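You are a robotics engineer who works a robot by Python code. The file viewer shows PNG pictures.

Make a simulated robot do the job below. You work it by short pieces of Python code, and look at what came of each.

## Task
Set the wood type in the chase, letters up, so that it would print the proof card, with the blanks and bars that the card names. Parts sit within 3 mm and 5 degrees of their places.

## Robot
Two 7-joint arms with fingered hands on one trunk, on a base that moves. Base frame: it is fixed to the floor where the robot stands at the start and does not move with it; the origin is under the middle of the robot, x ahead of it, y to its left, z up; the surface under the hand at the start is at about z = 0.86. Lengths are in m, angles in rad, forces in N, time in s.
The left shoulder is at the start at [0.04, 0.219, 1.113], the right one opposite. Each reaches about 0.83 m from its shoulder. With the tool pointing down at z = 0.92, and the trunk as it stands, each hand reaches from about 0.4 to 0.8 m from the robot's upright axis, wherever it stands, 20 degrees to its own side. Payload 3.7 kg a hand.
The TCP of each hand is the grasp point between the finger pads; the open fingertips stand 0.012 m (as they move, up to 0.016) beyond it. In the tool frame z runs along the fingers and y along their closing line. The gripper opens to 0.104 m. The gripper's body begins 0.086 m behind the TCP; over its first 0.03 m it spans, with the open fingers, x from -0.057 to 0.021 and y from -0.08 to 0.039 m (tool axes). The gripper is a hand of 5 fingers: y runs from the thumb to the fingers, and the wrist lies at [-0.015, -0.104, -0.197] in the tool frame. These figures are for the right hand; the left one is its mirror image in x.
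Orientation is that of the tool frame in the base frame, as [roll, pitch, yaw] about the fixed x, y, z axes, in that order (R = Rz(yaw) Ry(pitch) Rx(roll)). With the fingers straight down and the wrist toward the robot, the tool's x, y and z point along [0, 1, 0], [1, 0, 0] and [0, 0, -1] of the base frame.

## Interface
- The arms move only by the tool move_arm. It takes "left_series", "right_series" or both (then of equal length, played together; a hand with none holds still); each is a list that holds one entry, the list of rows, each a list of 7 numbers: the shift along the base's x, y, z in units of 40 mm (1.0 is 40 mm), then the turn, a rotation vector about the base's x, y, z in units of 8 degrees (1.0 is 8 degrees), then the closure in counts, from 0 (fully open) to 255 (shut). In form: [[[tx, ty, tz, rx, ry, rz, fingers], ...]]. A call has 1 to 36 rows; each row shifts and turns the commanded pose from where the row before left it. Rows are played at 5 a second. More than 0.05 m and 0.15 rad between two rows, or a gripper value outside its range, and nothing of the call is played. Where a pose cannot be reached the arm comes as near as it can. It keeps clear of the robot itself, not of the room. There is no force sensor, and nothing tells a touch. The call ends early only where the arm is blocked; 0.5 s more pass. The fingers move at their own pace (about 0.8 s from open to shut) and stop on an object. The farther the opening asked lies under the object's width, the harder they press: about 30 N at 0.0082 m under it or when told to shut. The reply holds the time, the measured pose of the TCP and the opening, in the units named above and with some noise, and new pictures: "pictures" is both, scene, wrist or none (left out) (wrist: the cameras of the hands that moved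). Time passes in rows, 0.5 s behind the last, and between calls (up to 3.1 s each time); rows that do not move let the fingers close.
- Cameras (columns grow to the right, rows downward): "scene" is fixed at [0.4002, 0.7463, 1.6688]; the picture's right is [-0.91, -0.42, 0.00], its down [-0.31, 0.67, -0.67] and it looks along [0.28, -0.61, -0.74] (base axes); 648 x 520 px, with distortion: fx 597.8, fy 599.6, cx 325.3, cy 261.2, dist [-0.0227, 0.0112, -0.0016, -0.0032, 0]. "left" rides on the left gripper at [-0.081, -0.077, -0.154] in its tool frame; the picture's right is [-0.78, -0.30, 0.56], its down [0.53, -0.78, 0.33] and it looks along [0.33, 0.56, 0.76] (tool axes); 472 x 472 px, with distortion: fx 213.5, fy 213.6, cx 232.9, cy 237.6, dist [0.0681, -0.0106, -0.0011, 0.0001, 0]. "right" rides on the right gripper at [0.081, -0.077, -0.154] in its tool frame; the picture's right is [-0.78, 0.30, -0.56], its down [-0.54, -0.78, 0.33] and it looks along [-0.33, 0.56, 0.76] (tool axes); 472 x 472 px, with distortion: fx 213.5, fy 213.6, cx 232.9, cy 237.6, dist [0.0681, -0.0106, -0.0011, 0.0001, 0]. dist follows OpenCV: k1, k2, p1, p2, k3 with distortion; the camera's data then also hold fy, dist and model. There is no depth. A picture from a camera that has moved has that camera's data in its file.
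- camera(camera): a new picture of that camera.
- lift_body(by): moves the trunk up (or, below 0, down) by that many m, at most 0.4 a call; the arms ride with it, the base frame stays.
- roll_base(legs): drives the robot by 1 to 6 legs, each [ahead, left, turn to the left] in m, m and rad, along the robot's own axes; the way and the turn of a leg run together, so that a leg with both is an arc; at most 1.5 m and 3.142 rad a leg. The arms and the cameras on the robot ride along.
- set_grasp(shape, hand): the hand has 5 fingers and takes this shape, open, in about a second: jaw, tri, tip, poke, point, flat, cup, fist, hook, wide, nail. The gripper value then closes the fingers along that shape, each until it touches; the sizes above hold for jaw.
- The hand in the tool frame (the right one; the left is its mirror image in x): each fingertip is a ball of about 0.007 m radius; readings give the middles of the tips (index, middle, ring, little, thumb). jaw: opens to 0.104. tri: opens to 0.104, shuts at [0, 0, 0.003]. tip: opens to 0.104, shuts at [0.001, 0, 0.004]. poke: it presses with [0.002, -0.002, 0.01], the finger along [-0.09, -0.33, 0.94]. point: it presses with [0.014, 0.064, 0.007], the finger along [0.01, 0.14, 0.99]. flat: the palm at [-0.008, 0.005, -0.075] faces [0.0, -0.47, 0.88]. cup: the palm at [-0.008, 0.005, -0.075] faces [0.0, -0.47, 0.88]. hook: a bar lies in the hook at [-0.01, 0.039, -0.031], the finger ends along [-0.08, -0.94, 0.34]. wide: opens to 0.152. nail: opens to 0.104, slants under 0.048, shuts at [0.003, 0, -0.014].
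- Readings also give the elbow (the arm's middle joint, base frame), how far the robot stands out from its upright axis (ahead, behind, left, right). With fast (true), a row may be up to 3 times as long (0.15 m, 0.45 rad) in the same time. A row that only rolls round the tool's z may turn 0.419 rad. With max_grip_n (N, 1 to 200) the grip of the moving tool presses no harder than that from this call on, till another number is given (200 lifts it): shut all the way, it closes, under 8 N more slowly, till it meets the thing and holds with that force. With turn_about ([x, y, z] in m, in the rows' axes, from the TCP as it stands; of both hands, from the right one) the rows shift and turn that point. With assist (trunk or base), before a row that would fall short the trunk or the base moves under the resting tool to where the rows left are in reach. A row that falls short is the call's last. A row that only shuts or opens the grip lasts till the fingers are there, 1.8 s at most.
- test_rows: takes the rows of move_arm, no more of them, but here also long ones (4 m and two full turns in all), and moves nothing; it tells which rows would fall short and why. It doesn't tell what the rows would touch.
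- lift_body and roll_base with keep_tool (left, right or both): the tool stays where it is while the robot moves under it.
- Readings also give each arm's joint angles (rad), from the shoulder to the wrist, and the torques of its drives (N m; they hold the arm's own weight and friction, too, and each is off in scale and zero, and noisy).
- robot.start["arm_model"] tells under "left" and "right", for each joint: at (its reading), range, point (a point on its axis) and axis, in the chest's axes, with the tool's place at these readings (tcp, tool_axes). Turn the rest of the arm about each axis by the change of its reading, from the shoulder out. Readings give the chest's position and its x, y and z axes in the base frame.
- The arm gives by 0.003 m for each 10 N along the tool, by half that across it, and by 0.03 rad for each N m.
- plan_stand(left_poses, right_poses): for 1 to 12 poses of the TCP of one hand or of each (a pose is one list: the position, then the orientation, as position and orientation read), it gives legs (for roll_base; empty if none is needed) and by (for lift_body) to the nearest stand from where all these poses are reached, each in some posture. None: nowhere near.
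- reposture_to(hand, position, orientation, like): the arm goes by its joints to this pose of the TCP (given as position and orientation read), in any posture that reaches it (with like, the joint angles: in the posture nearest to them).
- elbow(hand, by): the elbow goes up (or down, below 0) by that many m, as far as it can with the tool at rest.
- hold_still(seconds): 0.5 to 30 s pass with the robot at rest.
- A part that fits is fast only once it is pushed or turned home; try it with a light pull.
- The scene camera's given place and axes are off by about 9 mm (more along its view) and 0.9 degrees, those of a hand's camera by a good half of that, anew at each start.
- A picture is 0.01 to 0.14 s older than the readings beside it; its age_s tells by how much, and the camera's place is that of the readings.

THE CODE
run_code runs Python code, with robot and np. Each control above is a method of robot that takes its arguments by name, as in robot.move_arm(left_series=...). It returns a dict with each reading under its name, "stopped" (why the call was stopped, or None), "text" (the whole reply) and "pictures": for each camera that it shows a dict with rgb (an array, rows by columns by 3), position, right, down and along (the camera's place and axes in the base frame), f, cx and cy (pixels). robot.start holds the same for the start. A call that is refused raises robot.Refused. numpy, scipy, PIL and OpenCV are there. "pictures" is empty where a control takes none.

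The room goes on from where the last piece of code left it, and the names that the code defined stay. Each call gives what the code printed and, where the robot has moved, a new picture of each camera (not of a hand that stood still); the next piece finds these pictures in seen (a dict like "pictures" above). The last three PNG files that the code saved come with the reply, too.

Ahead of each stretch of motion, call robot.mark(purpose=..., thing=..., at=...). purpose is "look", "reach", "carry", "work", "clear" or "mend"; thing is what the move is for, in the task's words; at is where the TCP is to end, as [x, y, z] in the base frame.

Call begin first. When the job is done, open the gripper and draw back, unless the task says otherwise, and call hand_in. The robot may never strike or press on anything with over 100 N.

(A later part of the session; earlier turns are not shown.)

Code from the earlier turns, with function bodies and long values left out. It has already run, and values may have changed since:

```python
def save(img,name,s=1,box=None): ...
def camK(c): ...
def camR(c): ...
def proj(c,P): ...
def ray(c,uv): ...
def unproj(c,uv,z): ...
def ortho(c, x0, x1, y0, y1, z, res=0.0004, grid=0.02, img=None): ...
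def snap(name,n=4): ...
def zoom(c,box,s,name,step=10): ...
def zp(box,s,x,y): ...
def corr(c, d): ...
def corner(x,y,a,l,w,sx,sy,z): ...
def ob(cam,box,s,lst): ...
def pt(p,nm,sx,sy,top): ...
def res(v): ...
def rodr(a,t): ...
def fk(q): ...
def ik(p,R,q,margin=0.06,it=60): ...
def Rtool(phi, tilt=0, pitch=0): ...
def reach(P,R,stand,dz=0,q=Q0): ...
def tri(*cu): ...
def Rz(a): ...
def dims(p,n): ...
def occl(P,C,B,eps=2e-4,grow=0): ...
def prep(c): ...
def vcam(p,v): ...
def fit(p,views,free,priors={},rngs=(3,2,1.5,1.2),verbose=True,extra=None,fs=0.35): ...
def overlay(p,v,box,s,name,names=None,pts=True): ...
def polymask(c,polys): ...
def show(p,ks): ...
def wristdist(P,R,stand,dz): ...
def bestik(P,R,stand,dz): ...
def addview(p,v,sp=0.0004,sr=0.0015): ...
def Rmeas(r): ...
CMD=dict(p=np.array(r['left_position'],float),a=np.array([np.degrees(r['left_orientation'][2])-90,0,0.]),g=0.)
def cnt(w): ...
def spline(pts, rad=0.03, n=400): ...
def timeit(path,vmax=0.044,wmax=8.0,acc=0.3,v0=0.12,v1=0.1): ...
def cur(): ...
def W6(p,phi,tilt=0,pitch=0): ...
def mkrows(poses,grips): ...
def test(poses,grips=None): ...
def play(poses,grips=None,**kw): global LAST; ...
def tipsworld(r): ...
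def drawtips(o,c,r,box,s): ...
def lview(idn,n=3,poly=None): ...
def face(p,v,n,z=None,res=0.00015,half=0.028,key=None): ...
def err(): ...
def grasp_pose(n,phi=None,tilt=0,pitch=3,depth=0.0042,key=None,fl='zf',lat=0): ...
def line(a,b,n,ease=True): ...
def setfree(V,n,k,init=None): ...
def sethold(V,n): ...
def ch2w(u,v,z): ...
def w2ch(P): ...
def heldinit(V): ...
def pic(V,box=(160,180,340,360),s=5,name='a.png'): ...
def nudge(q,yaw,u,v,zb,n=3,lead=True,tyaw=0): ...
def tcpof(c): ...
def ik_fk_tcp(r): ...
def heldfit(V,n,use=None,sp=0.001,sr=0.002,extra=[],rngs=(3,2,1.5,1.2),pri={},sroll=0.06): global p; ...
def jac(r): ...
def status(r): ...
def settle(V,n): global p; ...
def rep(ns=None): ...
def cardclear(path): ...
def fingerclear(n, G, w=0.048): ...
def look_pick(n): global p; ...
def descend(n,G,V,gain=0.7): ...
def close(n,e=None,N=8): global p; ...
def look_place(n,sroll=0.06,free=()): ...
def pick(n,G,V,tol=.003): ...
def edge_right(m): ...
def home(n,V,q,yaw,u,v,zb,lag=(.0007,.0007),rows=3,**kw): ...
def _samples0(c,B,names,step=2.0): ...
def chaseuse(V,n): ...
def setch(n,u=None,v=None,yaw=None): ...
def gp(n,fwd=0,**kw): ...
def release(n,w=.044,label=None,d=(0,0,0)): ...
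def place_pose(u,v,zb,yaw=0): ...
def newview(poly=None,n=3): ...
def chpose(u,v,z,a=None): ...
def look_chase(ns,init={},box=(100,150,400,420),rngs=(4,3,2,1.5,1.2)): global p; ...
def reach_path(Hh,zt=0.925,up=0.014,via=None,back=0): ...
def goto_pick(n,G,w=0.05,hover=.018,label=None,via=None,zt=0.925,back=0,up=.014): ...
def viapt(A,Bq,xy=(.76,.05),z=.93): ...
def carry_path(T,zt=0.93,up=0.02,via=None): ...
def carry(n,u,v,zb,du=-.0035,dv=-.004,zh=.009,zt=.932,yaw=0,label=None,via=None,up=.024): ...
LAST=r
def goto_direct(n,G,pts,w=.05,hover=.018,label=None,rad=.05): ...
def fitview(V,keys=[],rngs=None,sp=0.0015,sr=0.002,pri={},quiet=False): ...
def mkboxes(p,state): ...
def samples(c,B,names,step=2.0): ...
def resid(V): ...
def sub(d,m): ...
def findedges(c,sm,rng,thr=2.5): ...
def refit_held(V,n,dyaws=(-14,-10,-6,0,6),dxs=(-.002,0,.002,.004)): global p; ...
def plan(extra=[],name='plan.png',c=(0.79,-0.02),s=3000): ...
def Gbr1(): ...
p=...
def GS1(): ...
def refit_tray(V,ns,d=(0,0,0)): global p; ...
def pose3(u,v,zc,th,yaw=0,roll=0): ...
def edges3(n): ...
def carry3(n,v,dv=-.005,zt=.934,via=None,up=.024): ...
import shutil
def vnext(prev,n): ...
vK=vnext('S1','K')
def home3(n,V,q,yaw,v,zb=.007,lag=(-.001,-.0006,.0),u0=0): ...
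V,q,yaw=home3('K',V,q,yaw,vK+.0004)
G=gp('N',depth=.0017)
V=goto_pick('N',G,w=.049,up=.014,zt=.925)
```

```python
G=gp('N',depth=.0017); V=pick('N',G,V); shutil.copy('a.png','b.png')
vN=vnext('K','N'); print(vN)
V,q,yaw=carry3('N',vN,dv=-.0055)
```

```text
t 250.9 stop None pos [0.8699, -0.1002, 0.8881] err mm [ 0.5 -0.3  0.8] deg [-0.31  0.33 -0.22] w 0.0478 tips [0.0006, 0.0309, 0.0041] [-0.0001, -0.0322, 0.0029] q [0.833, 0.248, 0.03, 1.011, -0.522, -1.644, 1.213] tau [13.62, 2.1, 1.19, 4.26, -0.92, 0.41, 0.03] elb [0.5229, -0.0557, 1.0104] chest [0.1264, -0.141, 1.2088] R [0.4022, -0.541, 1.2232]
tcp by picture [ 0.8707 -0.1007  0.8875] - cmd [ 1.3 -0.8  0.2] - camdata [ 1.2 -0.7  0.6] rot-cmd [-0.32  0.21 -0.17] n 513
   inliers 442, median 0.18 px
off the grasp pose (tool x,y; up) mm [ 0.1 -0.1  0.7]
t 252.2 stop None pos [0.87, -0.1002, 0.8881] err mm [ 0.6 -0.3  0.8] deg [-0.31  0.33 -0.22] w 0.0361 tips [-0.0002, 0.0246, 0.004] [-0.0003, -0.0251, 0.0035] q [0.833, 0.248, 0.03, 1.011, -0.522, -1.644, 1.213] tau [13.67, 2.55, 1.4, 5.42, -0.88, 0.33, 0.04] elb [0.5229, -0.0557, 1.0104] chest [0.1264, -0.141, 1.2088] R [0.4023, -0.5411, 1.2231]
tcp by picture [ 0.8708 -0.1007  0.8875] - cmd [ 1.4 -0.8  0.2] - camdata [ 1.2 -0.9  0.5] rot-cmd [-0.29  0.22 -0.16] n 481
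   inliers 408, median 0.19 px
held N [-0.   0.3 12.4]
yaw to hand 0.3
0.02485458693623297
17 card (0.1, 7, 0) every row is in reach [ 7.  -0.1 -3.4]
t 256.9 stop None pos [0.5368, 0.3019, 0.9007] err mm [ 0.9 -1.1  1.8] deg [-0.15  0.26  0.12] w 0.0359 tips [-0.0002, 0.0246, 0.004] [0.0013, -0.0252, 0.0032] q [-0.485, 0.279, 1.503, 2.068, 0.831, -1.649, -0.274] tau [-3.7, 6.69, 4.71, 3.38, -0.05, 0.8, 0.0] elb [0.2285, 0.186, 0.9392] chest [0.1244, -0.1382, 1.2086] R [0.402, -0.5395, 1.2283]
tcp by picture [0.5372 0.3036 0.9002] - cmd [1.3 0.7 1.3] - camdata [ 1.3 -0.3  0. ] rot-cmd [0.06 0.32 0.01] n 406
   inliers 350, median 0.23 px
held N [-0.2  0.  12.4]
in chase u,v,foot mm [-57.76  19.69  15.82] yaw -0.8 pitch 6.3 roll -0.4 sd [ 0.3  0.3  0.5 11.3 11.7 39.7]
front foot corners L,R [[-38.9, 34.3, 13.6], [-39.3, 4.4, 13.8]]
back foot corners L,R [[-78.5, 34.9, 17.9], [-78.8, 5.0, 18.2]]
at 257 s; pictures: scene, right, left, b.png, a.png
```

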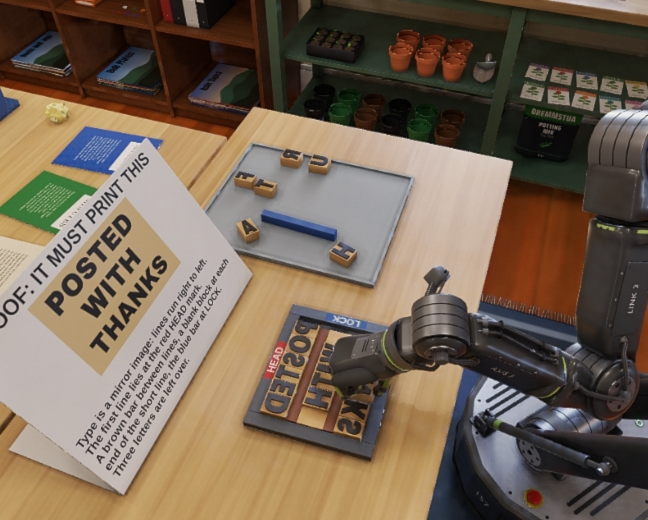

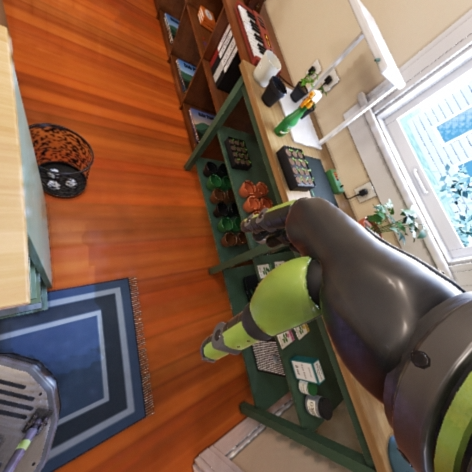

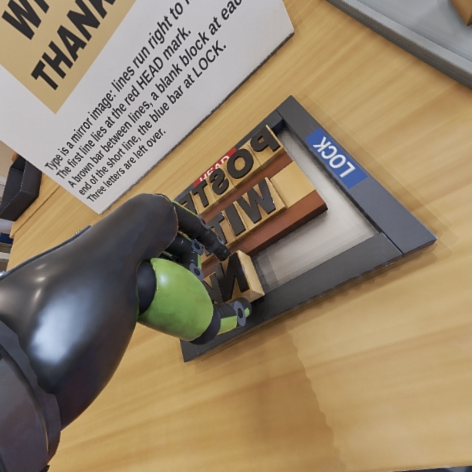

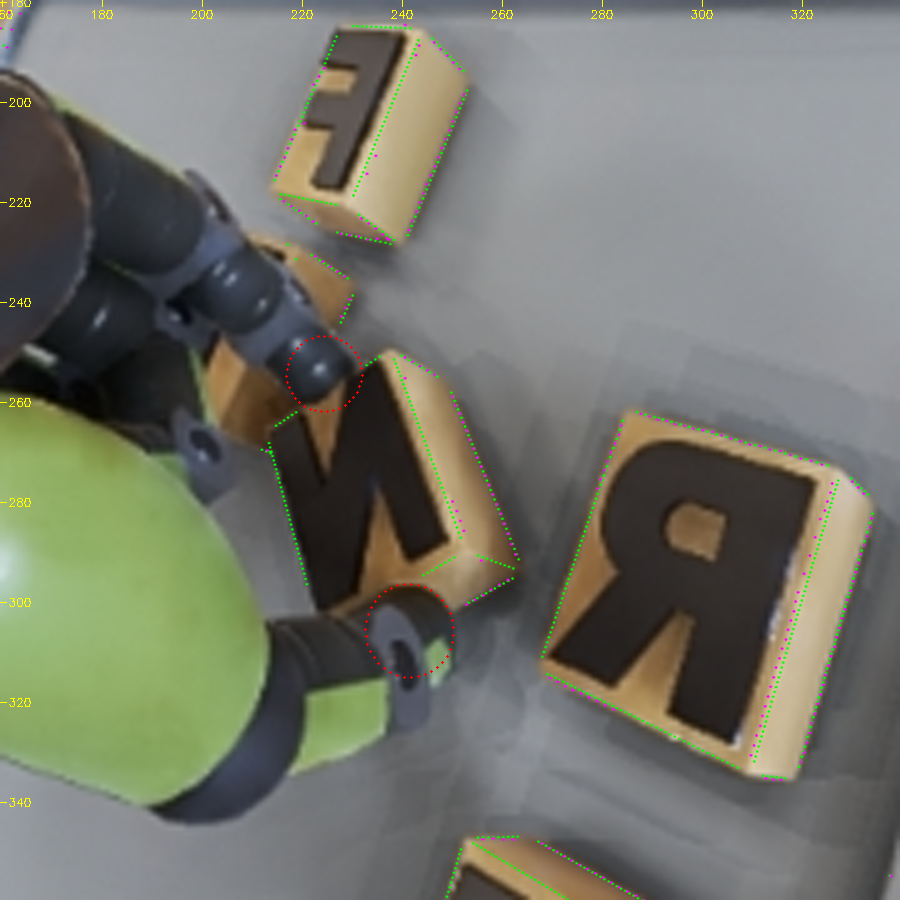

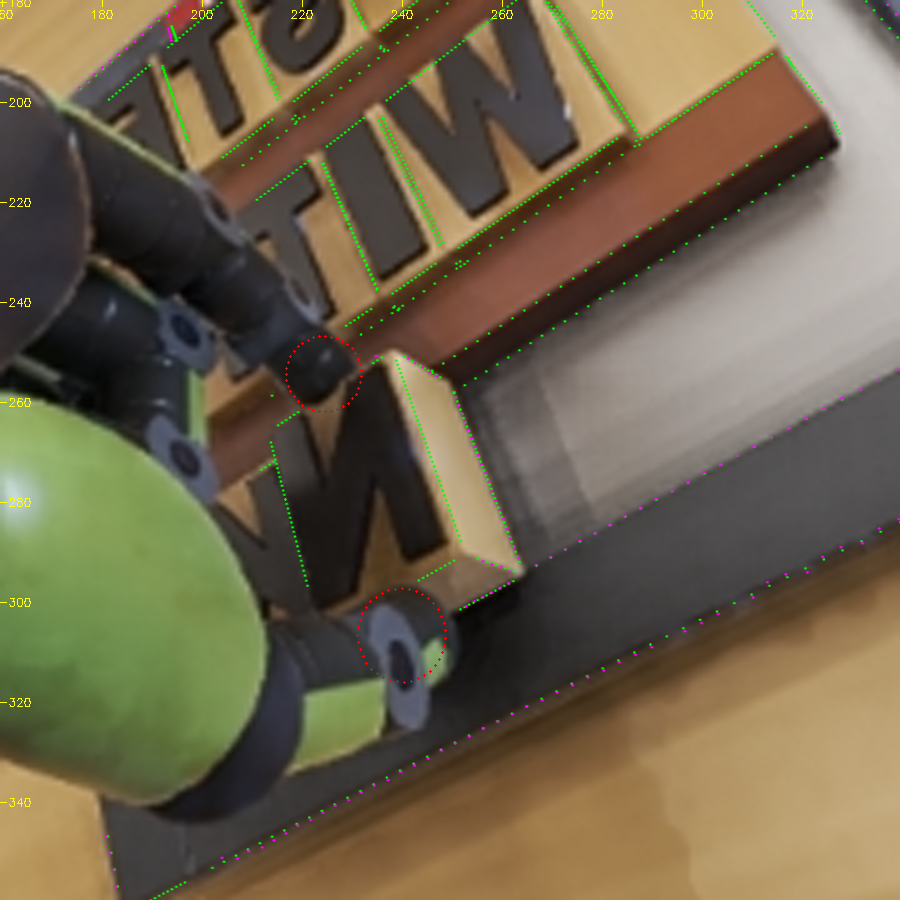

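```python
V,q,yaw=home3('N',V,q,yaw,vN+.0003,zb=.0055)
```

```text
[7.  0.  2.6]
t 258.0 stop None pos [0.5368, 0.3084, 0.8904] err mm [ 0.3 -0.1  0.5] deg [-0.21  0.26  0.1 ] w 0.0353 tips [0.0003, 0.0235, 0.0039] [0.0005, -0.0263, 0.003] q [-0.464, 0.197, 1.534, 2.068, 0.857, -1.529, -0.365] tau [-4.14, 6.44, 4.32, 3.54, 0.12, 0.89, -0.02] elb [0.216, 0.1633, 0.9295] chest [0.1241, -0.1384, 1.2086] R [0.4018, -0.5396, 1.2283]
tcp by picture [0.5373 0.3089 0.8907] - cmd [0.8 0.4 0.8] - camdata [ 0.2  0.5 -0.4] rot-cmd [ 0.05  0.39 -0.02] n 431
   inliers 398, median 0.24 px
held N [-0.4 -0.4 12.4]
in chase u,v,foot mm [-56.2   24.66   6.28] yaw -0.5 pitch 0.3 roll 0.3 sd [ 0.5  0.3  0.5 11.4 11.7 32.1]
front foot corners L,R [[-36.2, 39.5, 6.2], [-36.5, 9.6, 6.1]]
back foot corners L,R [[-76.0, 39.8, 6.5], [-76.3, 9.9, 6.3]]
tcp z 0.8906927045598974
at 258 s; pictures: scene, left, a.png
```

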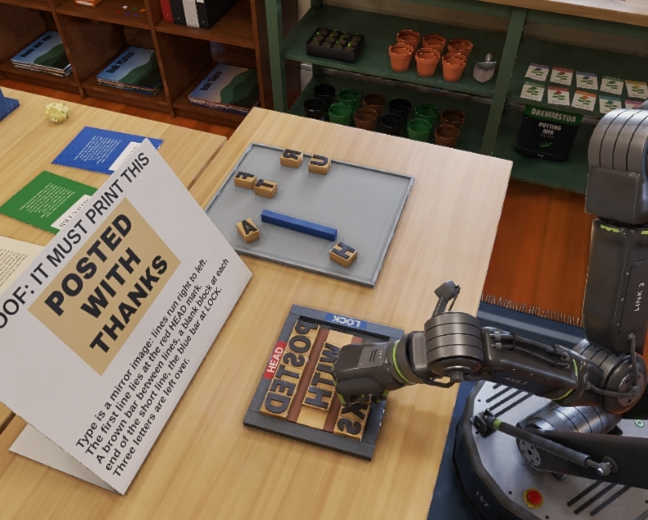

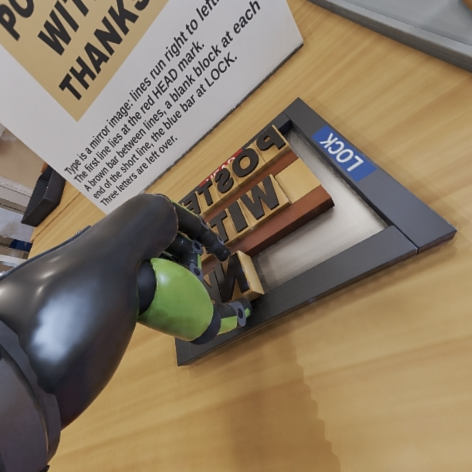

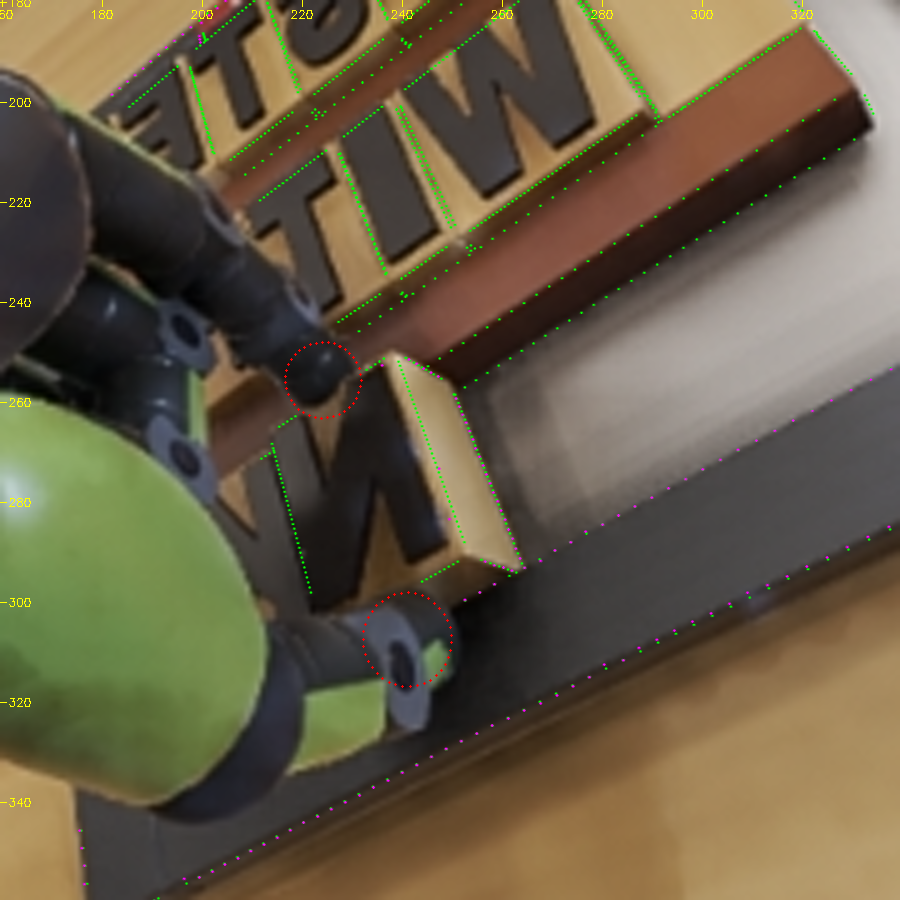

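```python
V=release('N',w=.0435,d=(0,.0007,0))
for tilt in (0,6,12):
    G=gp('A',depth=.0017,tilt=tilt); Hh=G+[0,0,.018,0,0,0]
    for xy in (None,(.76,.05),(.78,.03)):
        via=None if xy is None else viapt(cur(),G,xy,.925)
        path=reach_path(Hh,via=via,zt=.925); print(tilt,xy,len(path),cardclear(path),cardclear(G),test(np.vstack([path,G]))['text'].split('\n')[0])
```

```text
t 258.5 stop None pos [0.5364, 0.3087, 0.8905] err mm [ 0.  -0.5  0.6] deg [-0.21  0.31  0.1 ] w 0.0353 tips [0.0003, 0.0235, 0.0039] [0.0005, -0.0263, 0.003] q [-0.466, 0.199, 1.536, 2.066, 0.859, -1.529, -0.367] tau [-5.07, 6.71, 4.77, 3.44, -0.18, 0.76, -0.03] elb [0.2141, 0.1639, 0.9275] chest [0.1244, -0.1385, 1.2086] R [0.402, -0.5398, 1.2282]
t 259.6 stop None pos [0.5364, 0.3083, 0.8897] err mm [ 0.  -0.9 -0.2] deg [-0.1   0.33  0.1 ] w 0.0432 tips [0.0005, 0.0277, 0.0042] [-0.0008, -0.0294, 0.0027] q [-0.468, 0.199, 1.538, 2.066, 0.859, -1.529, -0.367] tau [-4.43, 6.59, 4.33, 3.68, 0.15, 0.77, -0.01] elb [0.2141, 0.1639, 0.9275] chest [0.1243, -0.1383, 1.2086] R [0.402, -0.5395, 1.2283]
tcp by picture [0.5361 0.3098 0.8906] - cmd [-0.3  0.6  0.7] - camdata [1.4 1.5 0.7] rot-cmd [0.06 0.38 0.06] n 412
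   inliers 371, median 0.24 px
N u -55.6 (-35.7..-75.5) v 24.9 (39.8..9.9) yaw -0.3
0 None 13 (0.017, 9, 6) (0.021, 0, 9) every row is in reach
0 (0.76, 0.05) 14 (0.026, 13, 9) (0.021, 0, 9) every row is in reach
0 (0.78, 0.03) 14 (0.026, 13, 9) (0.021, 0, 9) every row is in reach
6 None 13 (0.024, 9, 6) (0.032, 0, 9) every row is in reach
6 (0.76, 0.05) 14 (0.037, 13, 9) (0.032, 0, 9) every row is in reach
6 (0.78, 0.03) 14 (0.037, 13, 9) (0.032, 0, 9) every row is in reach
12 None 13 (0.031, 9, 6) (0.043, 0, 9) every row is in reach
12 (0.76, 0.05) 14 (0.048, 13, 9) (0.043, 0, 9) every row is in reach
12 (0.78, 0.03) 14 (0.048, 13, 9) (0.043, 0, 9) every row is in reach
at 260 s; pictures: scene, left, a.png
```

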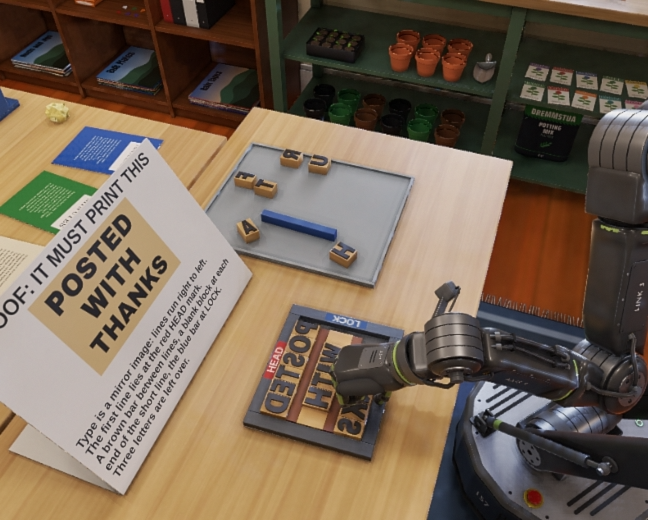

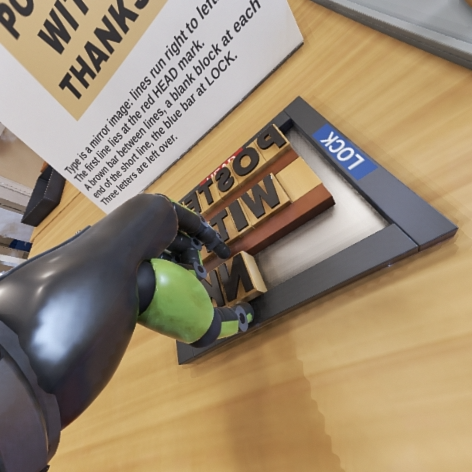

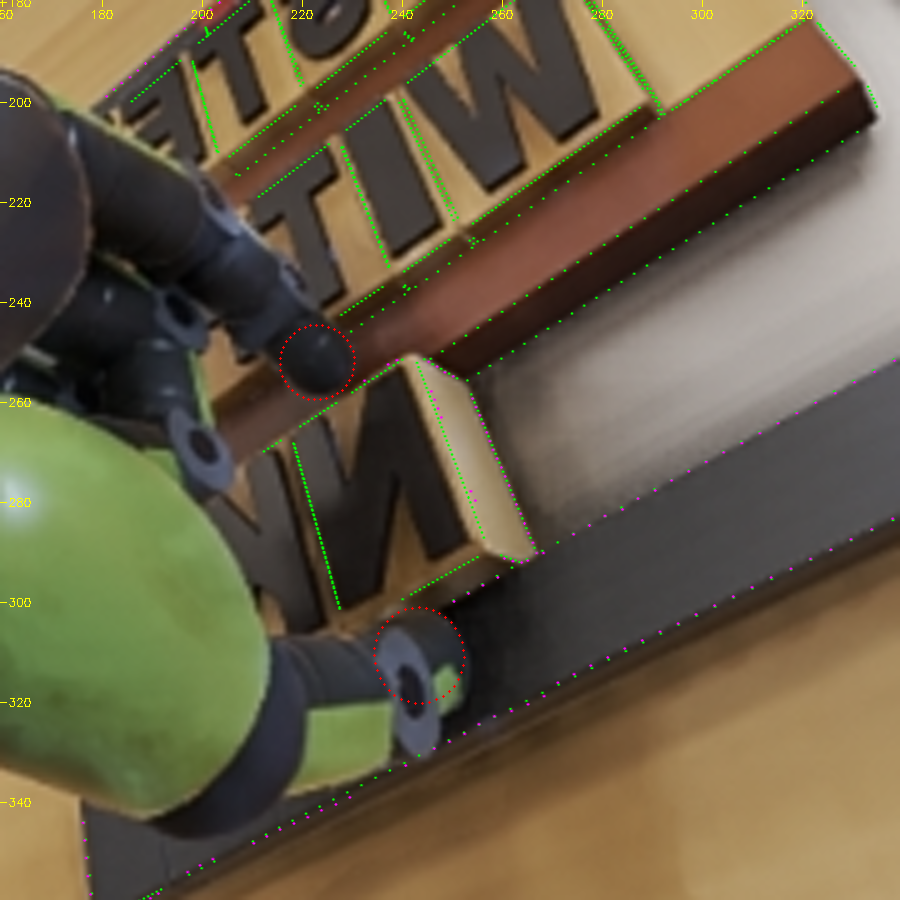

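```python
print(test(np.array([chpose(-.058,-.009,.899,[7.3,6,-3.3]),chpose(-.055,-.004,.890,[7.3,6,3])]))['text'].split('\n')[0])
G=gp('A',depth=.0015,tilt=6)
V=goto_pick('A',G,w=.05,via=viapt(cur(),G,(.76,.06),.925),up=.014,zt=.925)
```

```text
every row is in reach
14 card (0.037, 13, 9) every row is in reach
t 263.7 stop None pos [0.8603, 0.0698, 0.9028] err mm [-0.4 -0.8 -2.2] deg [ 0.04  0.44 -0.26] w 0.0488 tips [0.0, 0.0324, 0.004] [-0.0003, -0.0326, 0.0029] q [0.328, 0.766, 0.407, 1.326, 0.782, -1.295, -0.513] tau [8.15, 10.39, 4.69, 3.95, 0.14, 0.67, 0.04] elb [0.4845, 0.1535, 0.9961] chest [0.1255, -0.1396, 1.2084] R [0.4025, -0.539, 1.2226]
tcp by picture [0.8603 0.0701 0.9031] - cmd [-0.5 -0.6 -1.8] - camdata [ 0.9  0.7 -0.5] rot-cmd [ 0.07  0.33 -0.22] n 565
   inliers 517, median 0.16 px
A moved by fit [-0.  -0.3 -0.5]
at 264 s; pictures: scene, right, left, a.png
```

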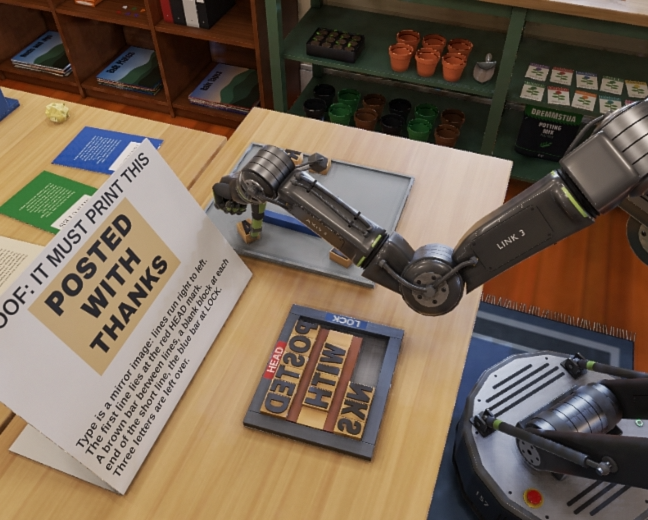

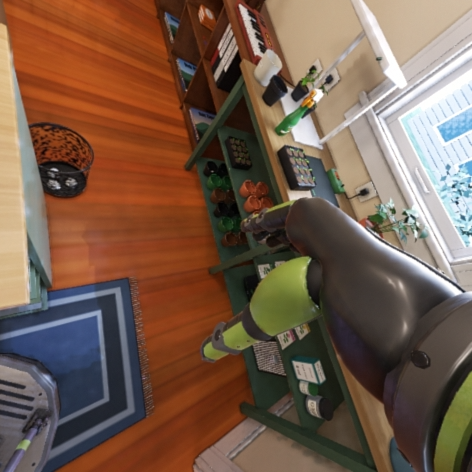

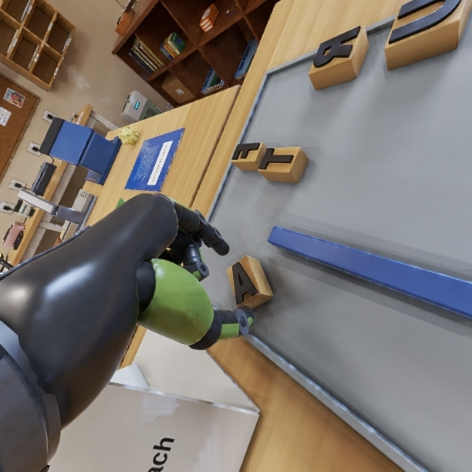

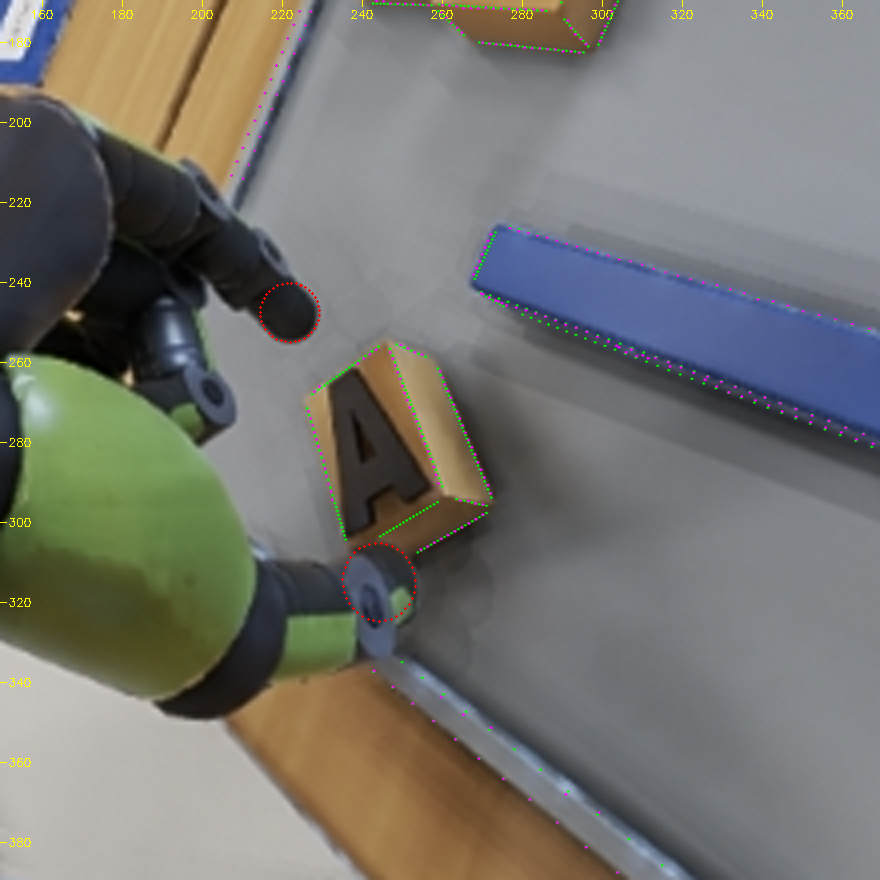

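```python
G=gp('A',depth=.0015,tilt=6); V=pick('A',G,V); shutil.copy('a.png','b.png')
vA=vnext('N','A'); print(vA)
V,q,yaw=carry3('A',vA,dv=-.0055,via=(.76,.06))
```

```text
t 264.8 stop None pos [0.8612, 0.07, 0.8874] err mm [ 0.1 -0.7 -0.9] deg [0.04 0.44 0.2 ] w 0.0488 tips [0.0, 0.0324, 0.004] [-0.0003, -0.0326, 0.0029] q [0.314, 0.752, 0.407, 1.3, 0.782, -1.258, -0.536] tau [7.15, 10.27, 5.04, 4.43, 0.13, 0.72, 0.11] elb [0.4816, 0.1491, 0.9914] chest [0.1256, -0.1397, 1.2084] R [0.4027, -0.539, 1.2226]
tcp by picture [0.8609 0.0713 0.8872] - cmd [-0.2  0.6 -1.1] - camdata [-0.1  0.2 -0.4] rot-cmd [0.05 0.43 0.23] n 621
   inliers 578, median 0.17 px
off the grasp pose (tool x,y; up) mm [ 0.9 -0.5  0.2]
t 266.1 stop None pos [0.8611, 0.0701, 0.8875] err mm [ 0.  -0.6 -0.8] deg [0.04 0.44 0.2 ] w 0.0379 tips [0.0003, 0.0254, 0.0032] [0.0002, -0.0245, 0.0033] q [0.314, 0.752, 0.407, 1.3, 0.782, -1.258, -0.534] tau [7.87, 10.1, 5.13, 4.52, 0.11, 0.76, 0.01] elb [0.4816, 0.1491, 0.9914] chest [0.1256, -0.1396, 1.2084] R [0.4026, -0.539, 1.2226]
tcp by picture [0.8609 0.0715 0.8872] - cmd [-0.2  0.7 -1. ] - camdata [ 0.   0.2 -0.5] rot-cmd [0.04 0.43 0.23] n 550
   inliers 507, median 0.17 px
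held A [-1.6  0.9 12.1]
yaw to hand 0.9
-0.0038864484155235884
14 card (0.035, 0, 9) every row is in reach [ 6.2  5.7 -3.4]
t 270.0 stop None pos [0.5391, 0.2757, 0.8994] err mm [0.1 1.  0.7] deg [-0.03  0.17  0.12] w 0.0376 tips [-0.0021, 0.0247, 0.0037] [0.0002, -0.0245, 0.0033] q [-0.466, 0.232, 1.405, 2.203, 0.695, -1.646, -0.239] tau [-3.35, 5.95, 4.29, 3.61, -0.1, 0.8, -0.03] elb [0.2241, 0.1698, 0.9318] chest [0.1244, -0.1393, 1.2092] R [0.4027, -0.5401, 1.2278]
tcp by picture [0.5403 0.2768 0.899 ] - cmd [1.2 2.1 0.3] - camdata [0.4 2.2 0.1] rot-cmd [ 0.18  0.12 -0.14] n 384
   inliers 295, median 0.26 px
held A [-2.5  0.6 11.9]
in chase u,v,foot mm [-57.62  -8.46  14.89] yaw -0.7 pitch 6.1 roll -1.7 sd [ 0.3  0.3  0.5 10.3 11.1 12.2]
front foot corners L,R [[-38.7, 4.8, 12.4], [-39.0, -22.8, 13.2]]
back foot corners L,R [[-78.3, 5.3, 16.7], [-78.6, -22.3, 17.5]]
at 270 s; pictures: scene, right, left, b.png, a.png
```

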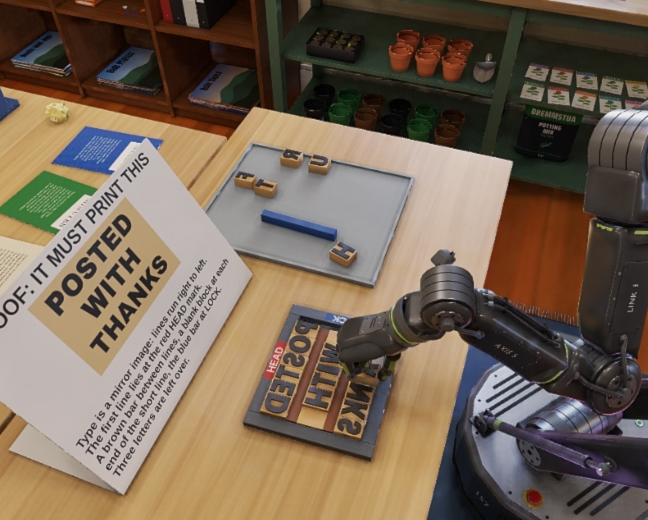

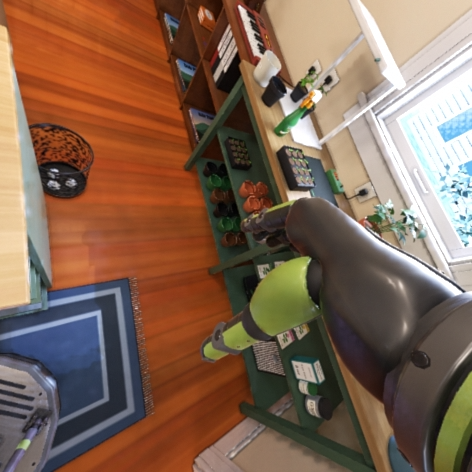

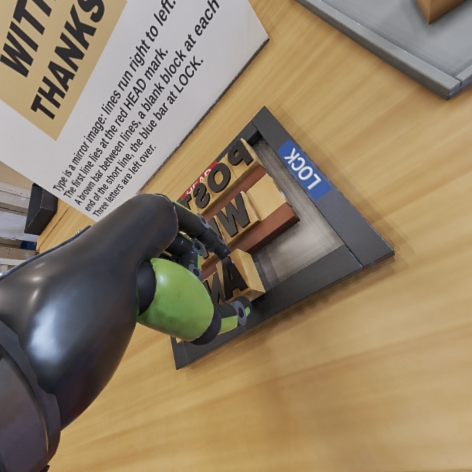

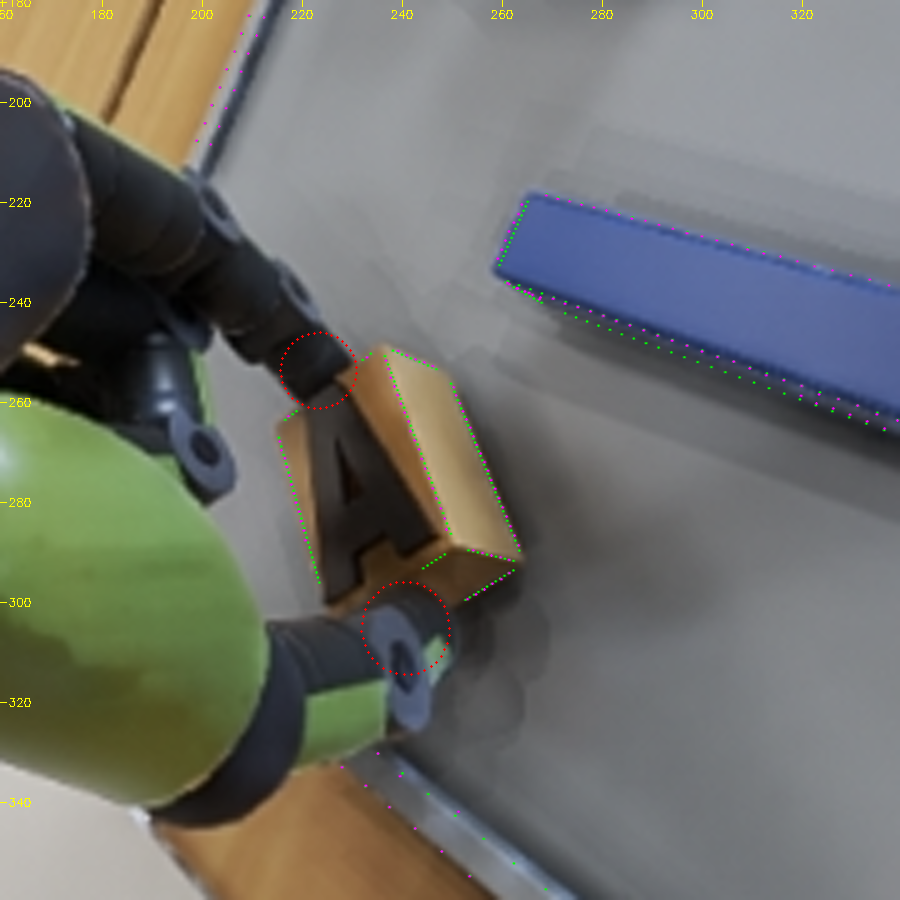

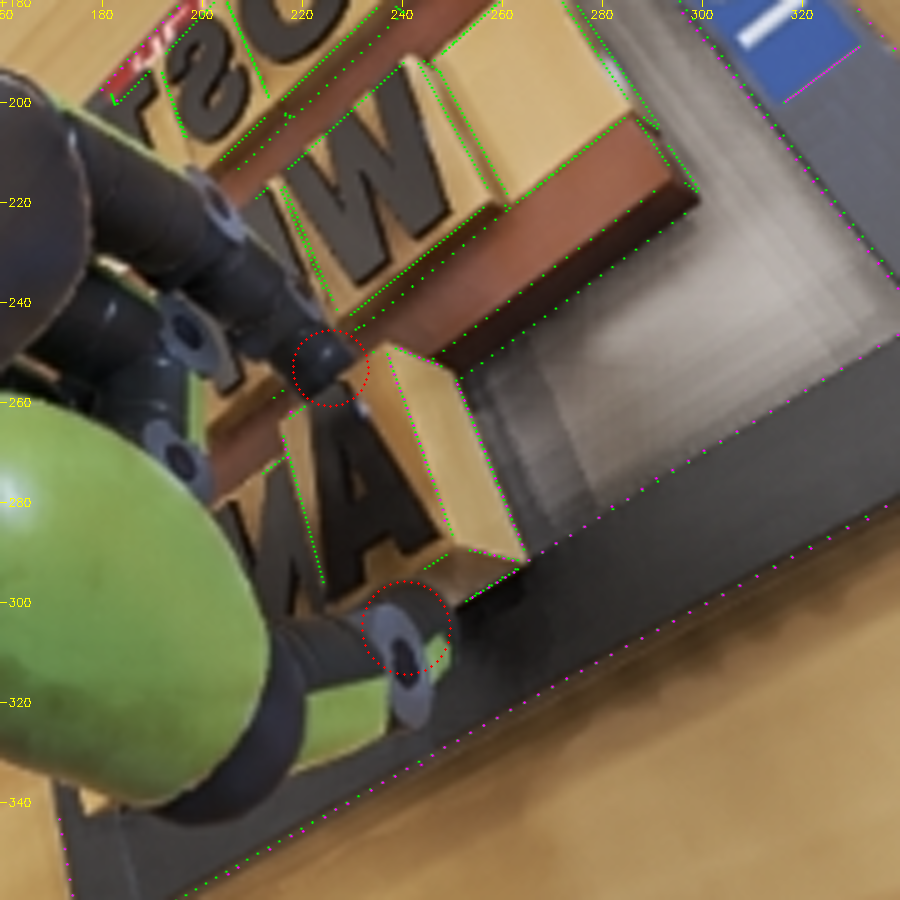

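```python
V,q,yaw=home3('A',V,q,yaw,vA+.0004,zb=.0058)
```

```text
[6.7 5.9 2.6]
t 271.3 stop None pos [0.5401, 0.2812, 0.8908] err mm [0.6 0.1 0.9] deg [-0.09  0.16 -0.07] w 0.0377 tips [-0.0012, 0.0252, 0.0033] [-0.0009, -0.0247, 0.0029] q [-0.457, 0.143, 1.436, 2.203, 0.719, -1.504, -0.323] tau [-4.65, 5.03, 5.12, 3.24, -0.45, 0.82, -0.09] elb [0.2094, 0.1488, 0.9252] chest [0.1242, -0.1397, 1.2092] R [0.4024, -0.5405, 1.2277]
tcp by picture [0.5406 0.2819 0.8902] - cmd [1.1 0.8 0.3] - camdata [ 0.2  0.2 -1.3] rot-cmd [ 0.12  0.2  -0.07] n 418
   inliers 374, median 0.29 px
held A [-3.4  0.2 11.8]
in chase u,v,foot mm [-55.73  -4.3    6.17] yaw -0.2 pitch 0.1 roll -2.6 sd [ 0.4  0.3  0.5 10.6 11.2 12.3]
front foot corners L,R [[-35.8, 9.0, 5.5], [-35.9, -18.6, 6.8]]
back foot corners L,R [[-75.6, 9.1, 5.6], [-75.7, -18.5, 6.9]]
tcp z 0.8902112468381598
at 271 s; pictures: scene, left, a.png
```

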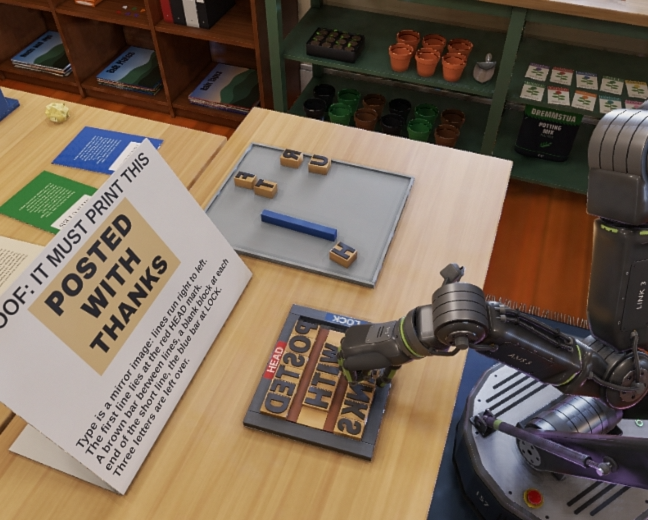

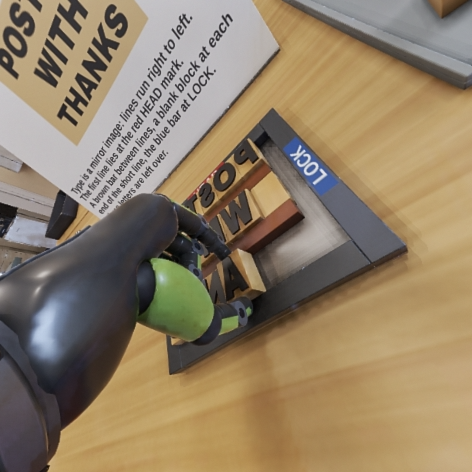

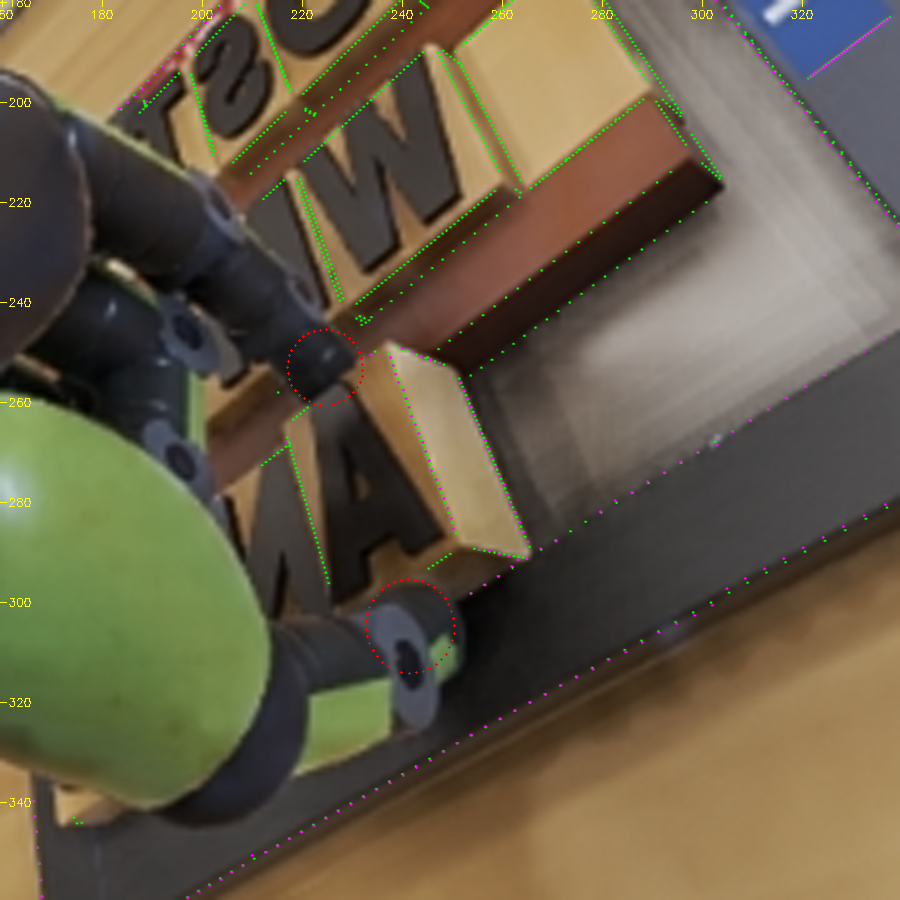

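```python
V=release('A',w=.0435); shutil.copy('a.png','b.png')
qA=w2ch([p['Ac_x'],p['Ac_y'],0])
assert abs(qA[0]+.056)<.0015 and abs(qA[1]-vA)<.0012
G=gp('H2',depth=.0015)
V=goto_pick('H2',G,w=.05,up=.014,zt=.925)
```

```text
t 272.0 stop None pos [0.5397, 0.283, 0.8906] err mm [0.2 1.9 0.7] deg [-0.05  0.28  0.11] w 0.041 tips [-0.001, 0.0272, 0.0037] [-0.0012, -0.0278, 0.0036] q [-0.459, 0.143, 1.436, 2.203, 0.719, -1.504, -0.323] tau [-4.02, 5.75, 4.34, 3.48, 0.02, 0.77, 0.01] elb [0.2094, 0.1488, 0.9252] chest [0.1242, -0.1392, 1.2092] R [0.4026, -0.5399, 1.2278]
tcp by picture [0.54   0.2836 0.8899] - cmd [0.5 2.4 0. ] - camdata [ 0.6  1.  -1. ] rot-cmd [ 0.13  0.3  -0.02] n 410
   inliers 352, median 0.25 px
A u -55.3 (-35.4..-75.2) v -4.2 (9.6..-18.0) yaw -0.6
10 card (0.144, 9, 6) every row is in reach
t 275.2 stop None pos [0.6727, 0.0518, 0.9047] err mm [ 0.5 -1.8 -0.3] deg [-0.29  0.28  0.01] w 0.0493 tips [-0.0001, 0.0317, 0.0041] [0.0006, -0.0326, 0.0031] q [-0.115, 0.347, 0.731, 2.204, 0.473, -1.606, -0.012] tau [2.88, 6.31, 3.43, 3.84, -0.08, 0.81, 0.06] elb [0.3346, 0.1264, 0.9088] chest [0.1249, -0.1394, 1.2087] R [0.4036, -0.5398, 1.2225]
tcp by picture [0.673  0.0533 0.9044] - cmd [ 0.8 -0.3 -0.6] - camdata [1.  0.4 0.5] rot-cmd [-0.22  0.41 -0.09] n 718
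   inliers 614, median 0.19 px
H2 moved by fit [-0.2  0.4 -0.1]
at 275 s; pictures: scene, right, left, b.png, a.png
```

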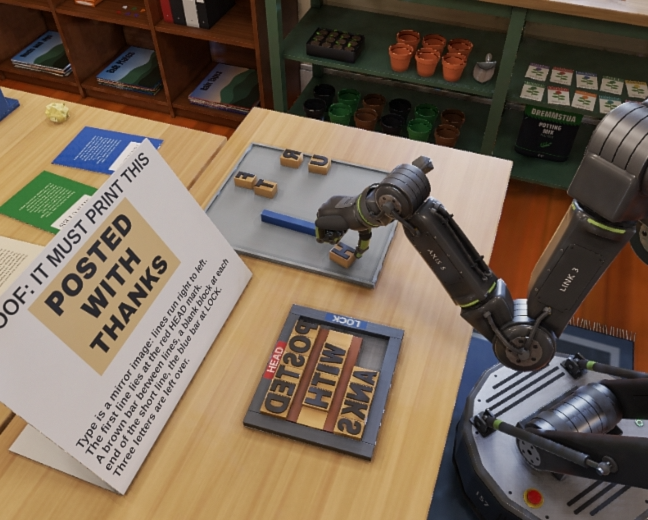

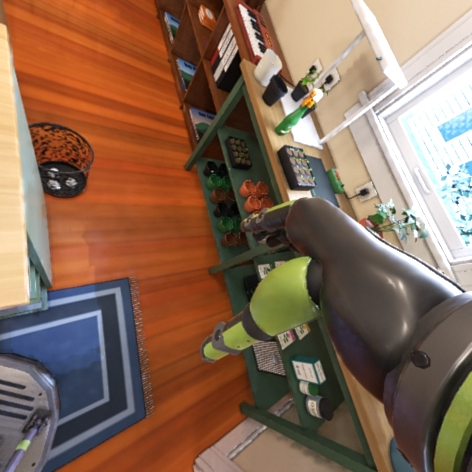

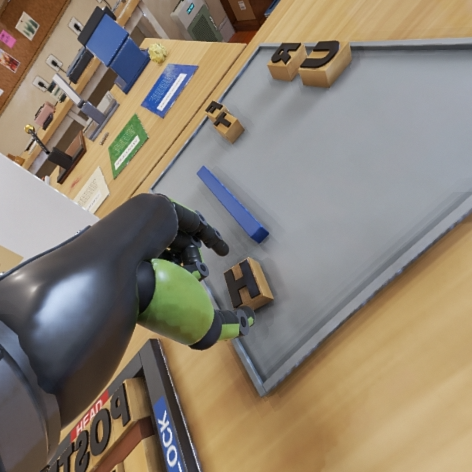

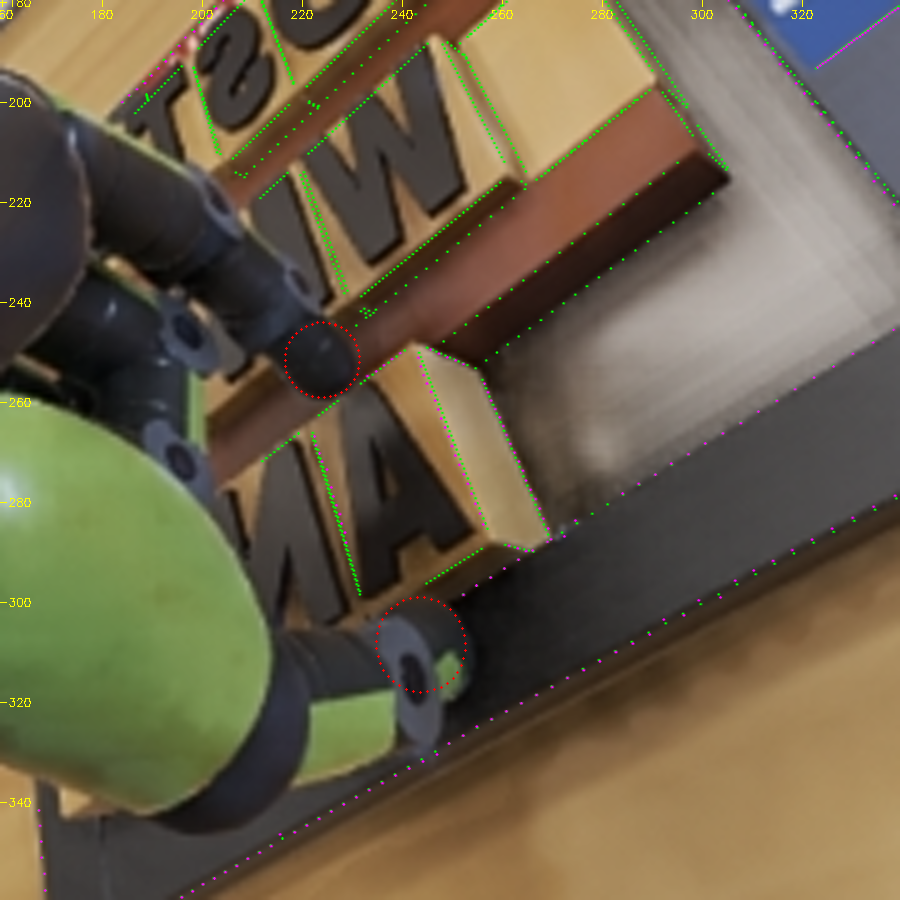

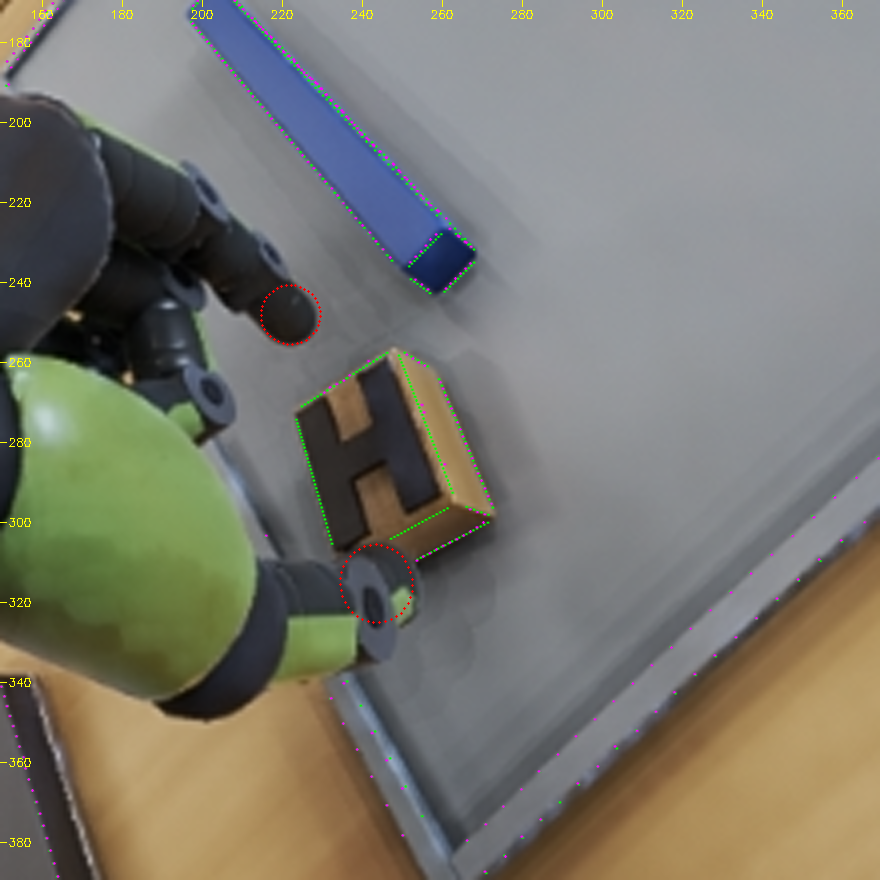

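```python
S=seen['scene']
def scene_pt(px,py,z):
    d=np.array(S['along'])+np.array(S['right'])*(px-S['cx'])/S['f']+np.array(S['down'])*(py-S['cy'])/S['f']; o=np.array(S['position']); return o+d*(z-o[2])/d[2]
E=[scene_pt(*q_,.86) for q_ in((512,162),(491,260),(470,345),(430,515))]; print(np.round(E,3))
el=np.array(LAST['left_elbow']); wr=CMD['p']+Rtool(*CMD['a'])@[.015,-.104,-.197]
a_,b_=E[0],E[-1]; u_=(b_-a_)/np.linalg.norm(b_-a_)
for t in (0,.15,.3,.5):
    P=el+(wr-el)*t; d=(P-a_)-((P-a_)@u_)*u_; print(t,P.round(3),np.linalg.norm(d).round(3))
```

```text
[[ 0.466 -0.351  0.86 ]
 [ 0.435 -0.05   0.86 ]
 [ 0.419  0.148  0.86 ]
 [ 0.394  0.432  0.86 ]]
0 [0.335 0.126 0.909] 0.1
0.15 [0.369 0.121 0.937] 0.094
0.3 [0.403 0.116 0.965] 0.107
0.5 [0.449 0.109 1.003] 0.145
at 275 s; pictures: none, as the robot has not moved
```

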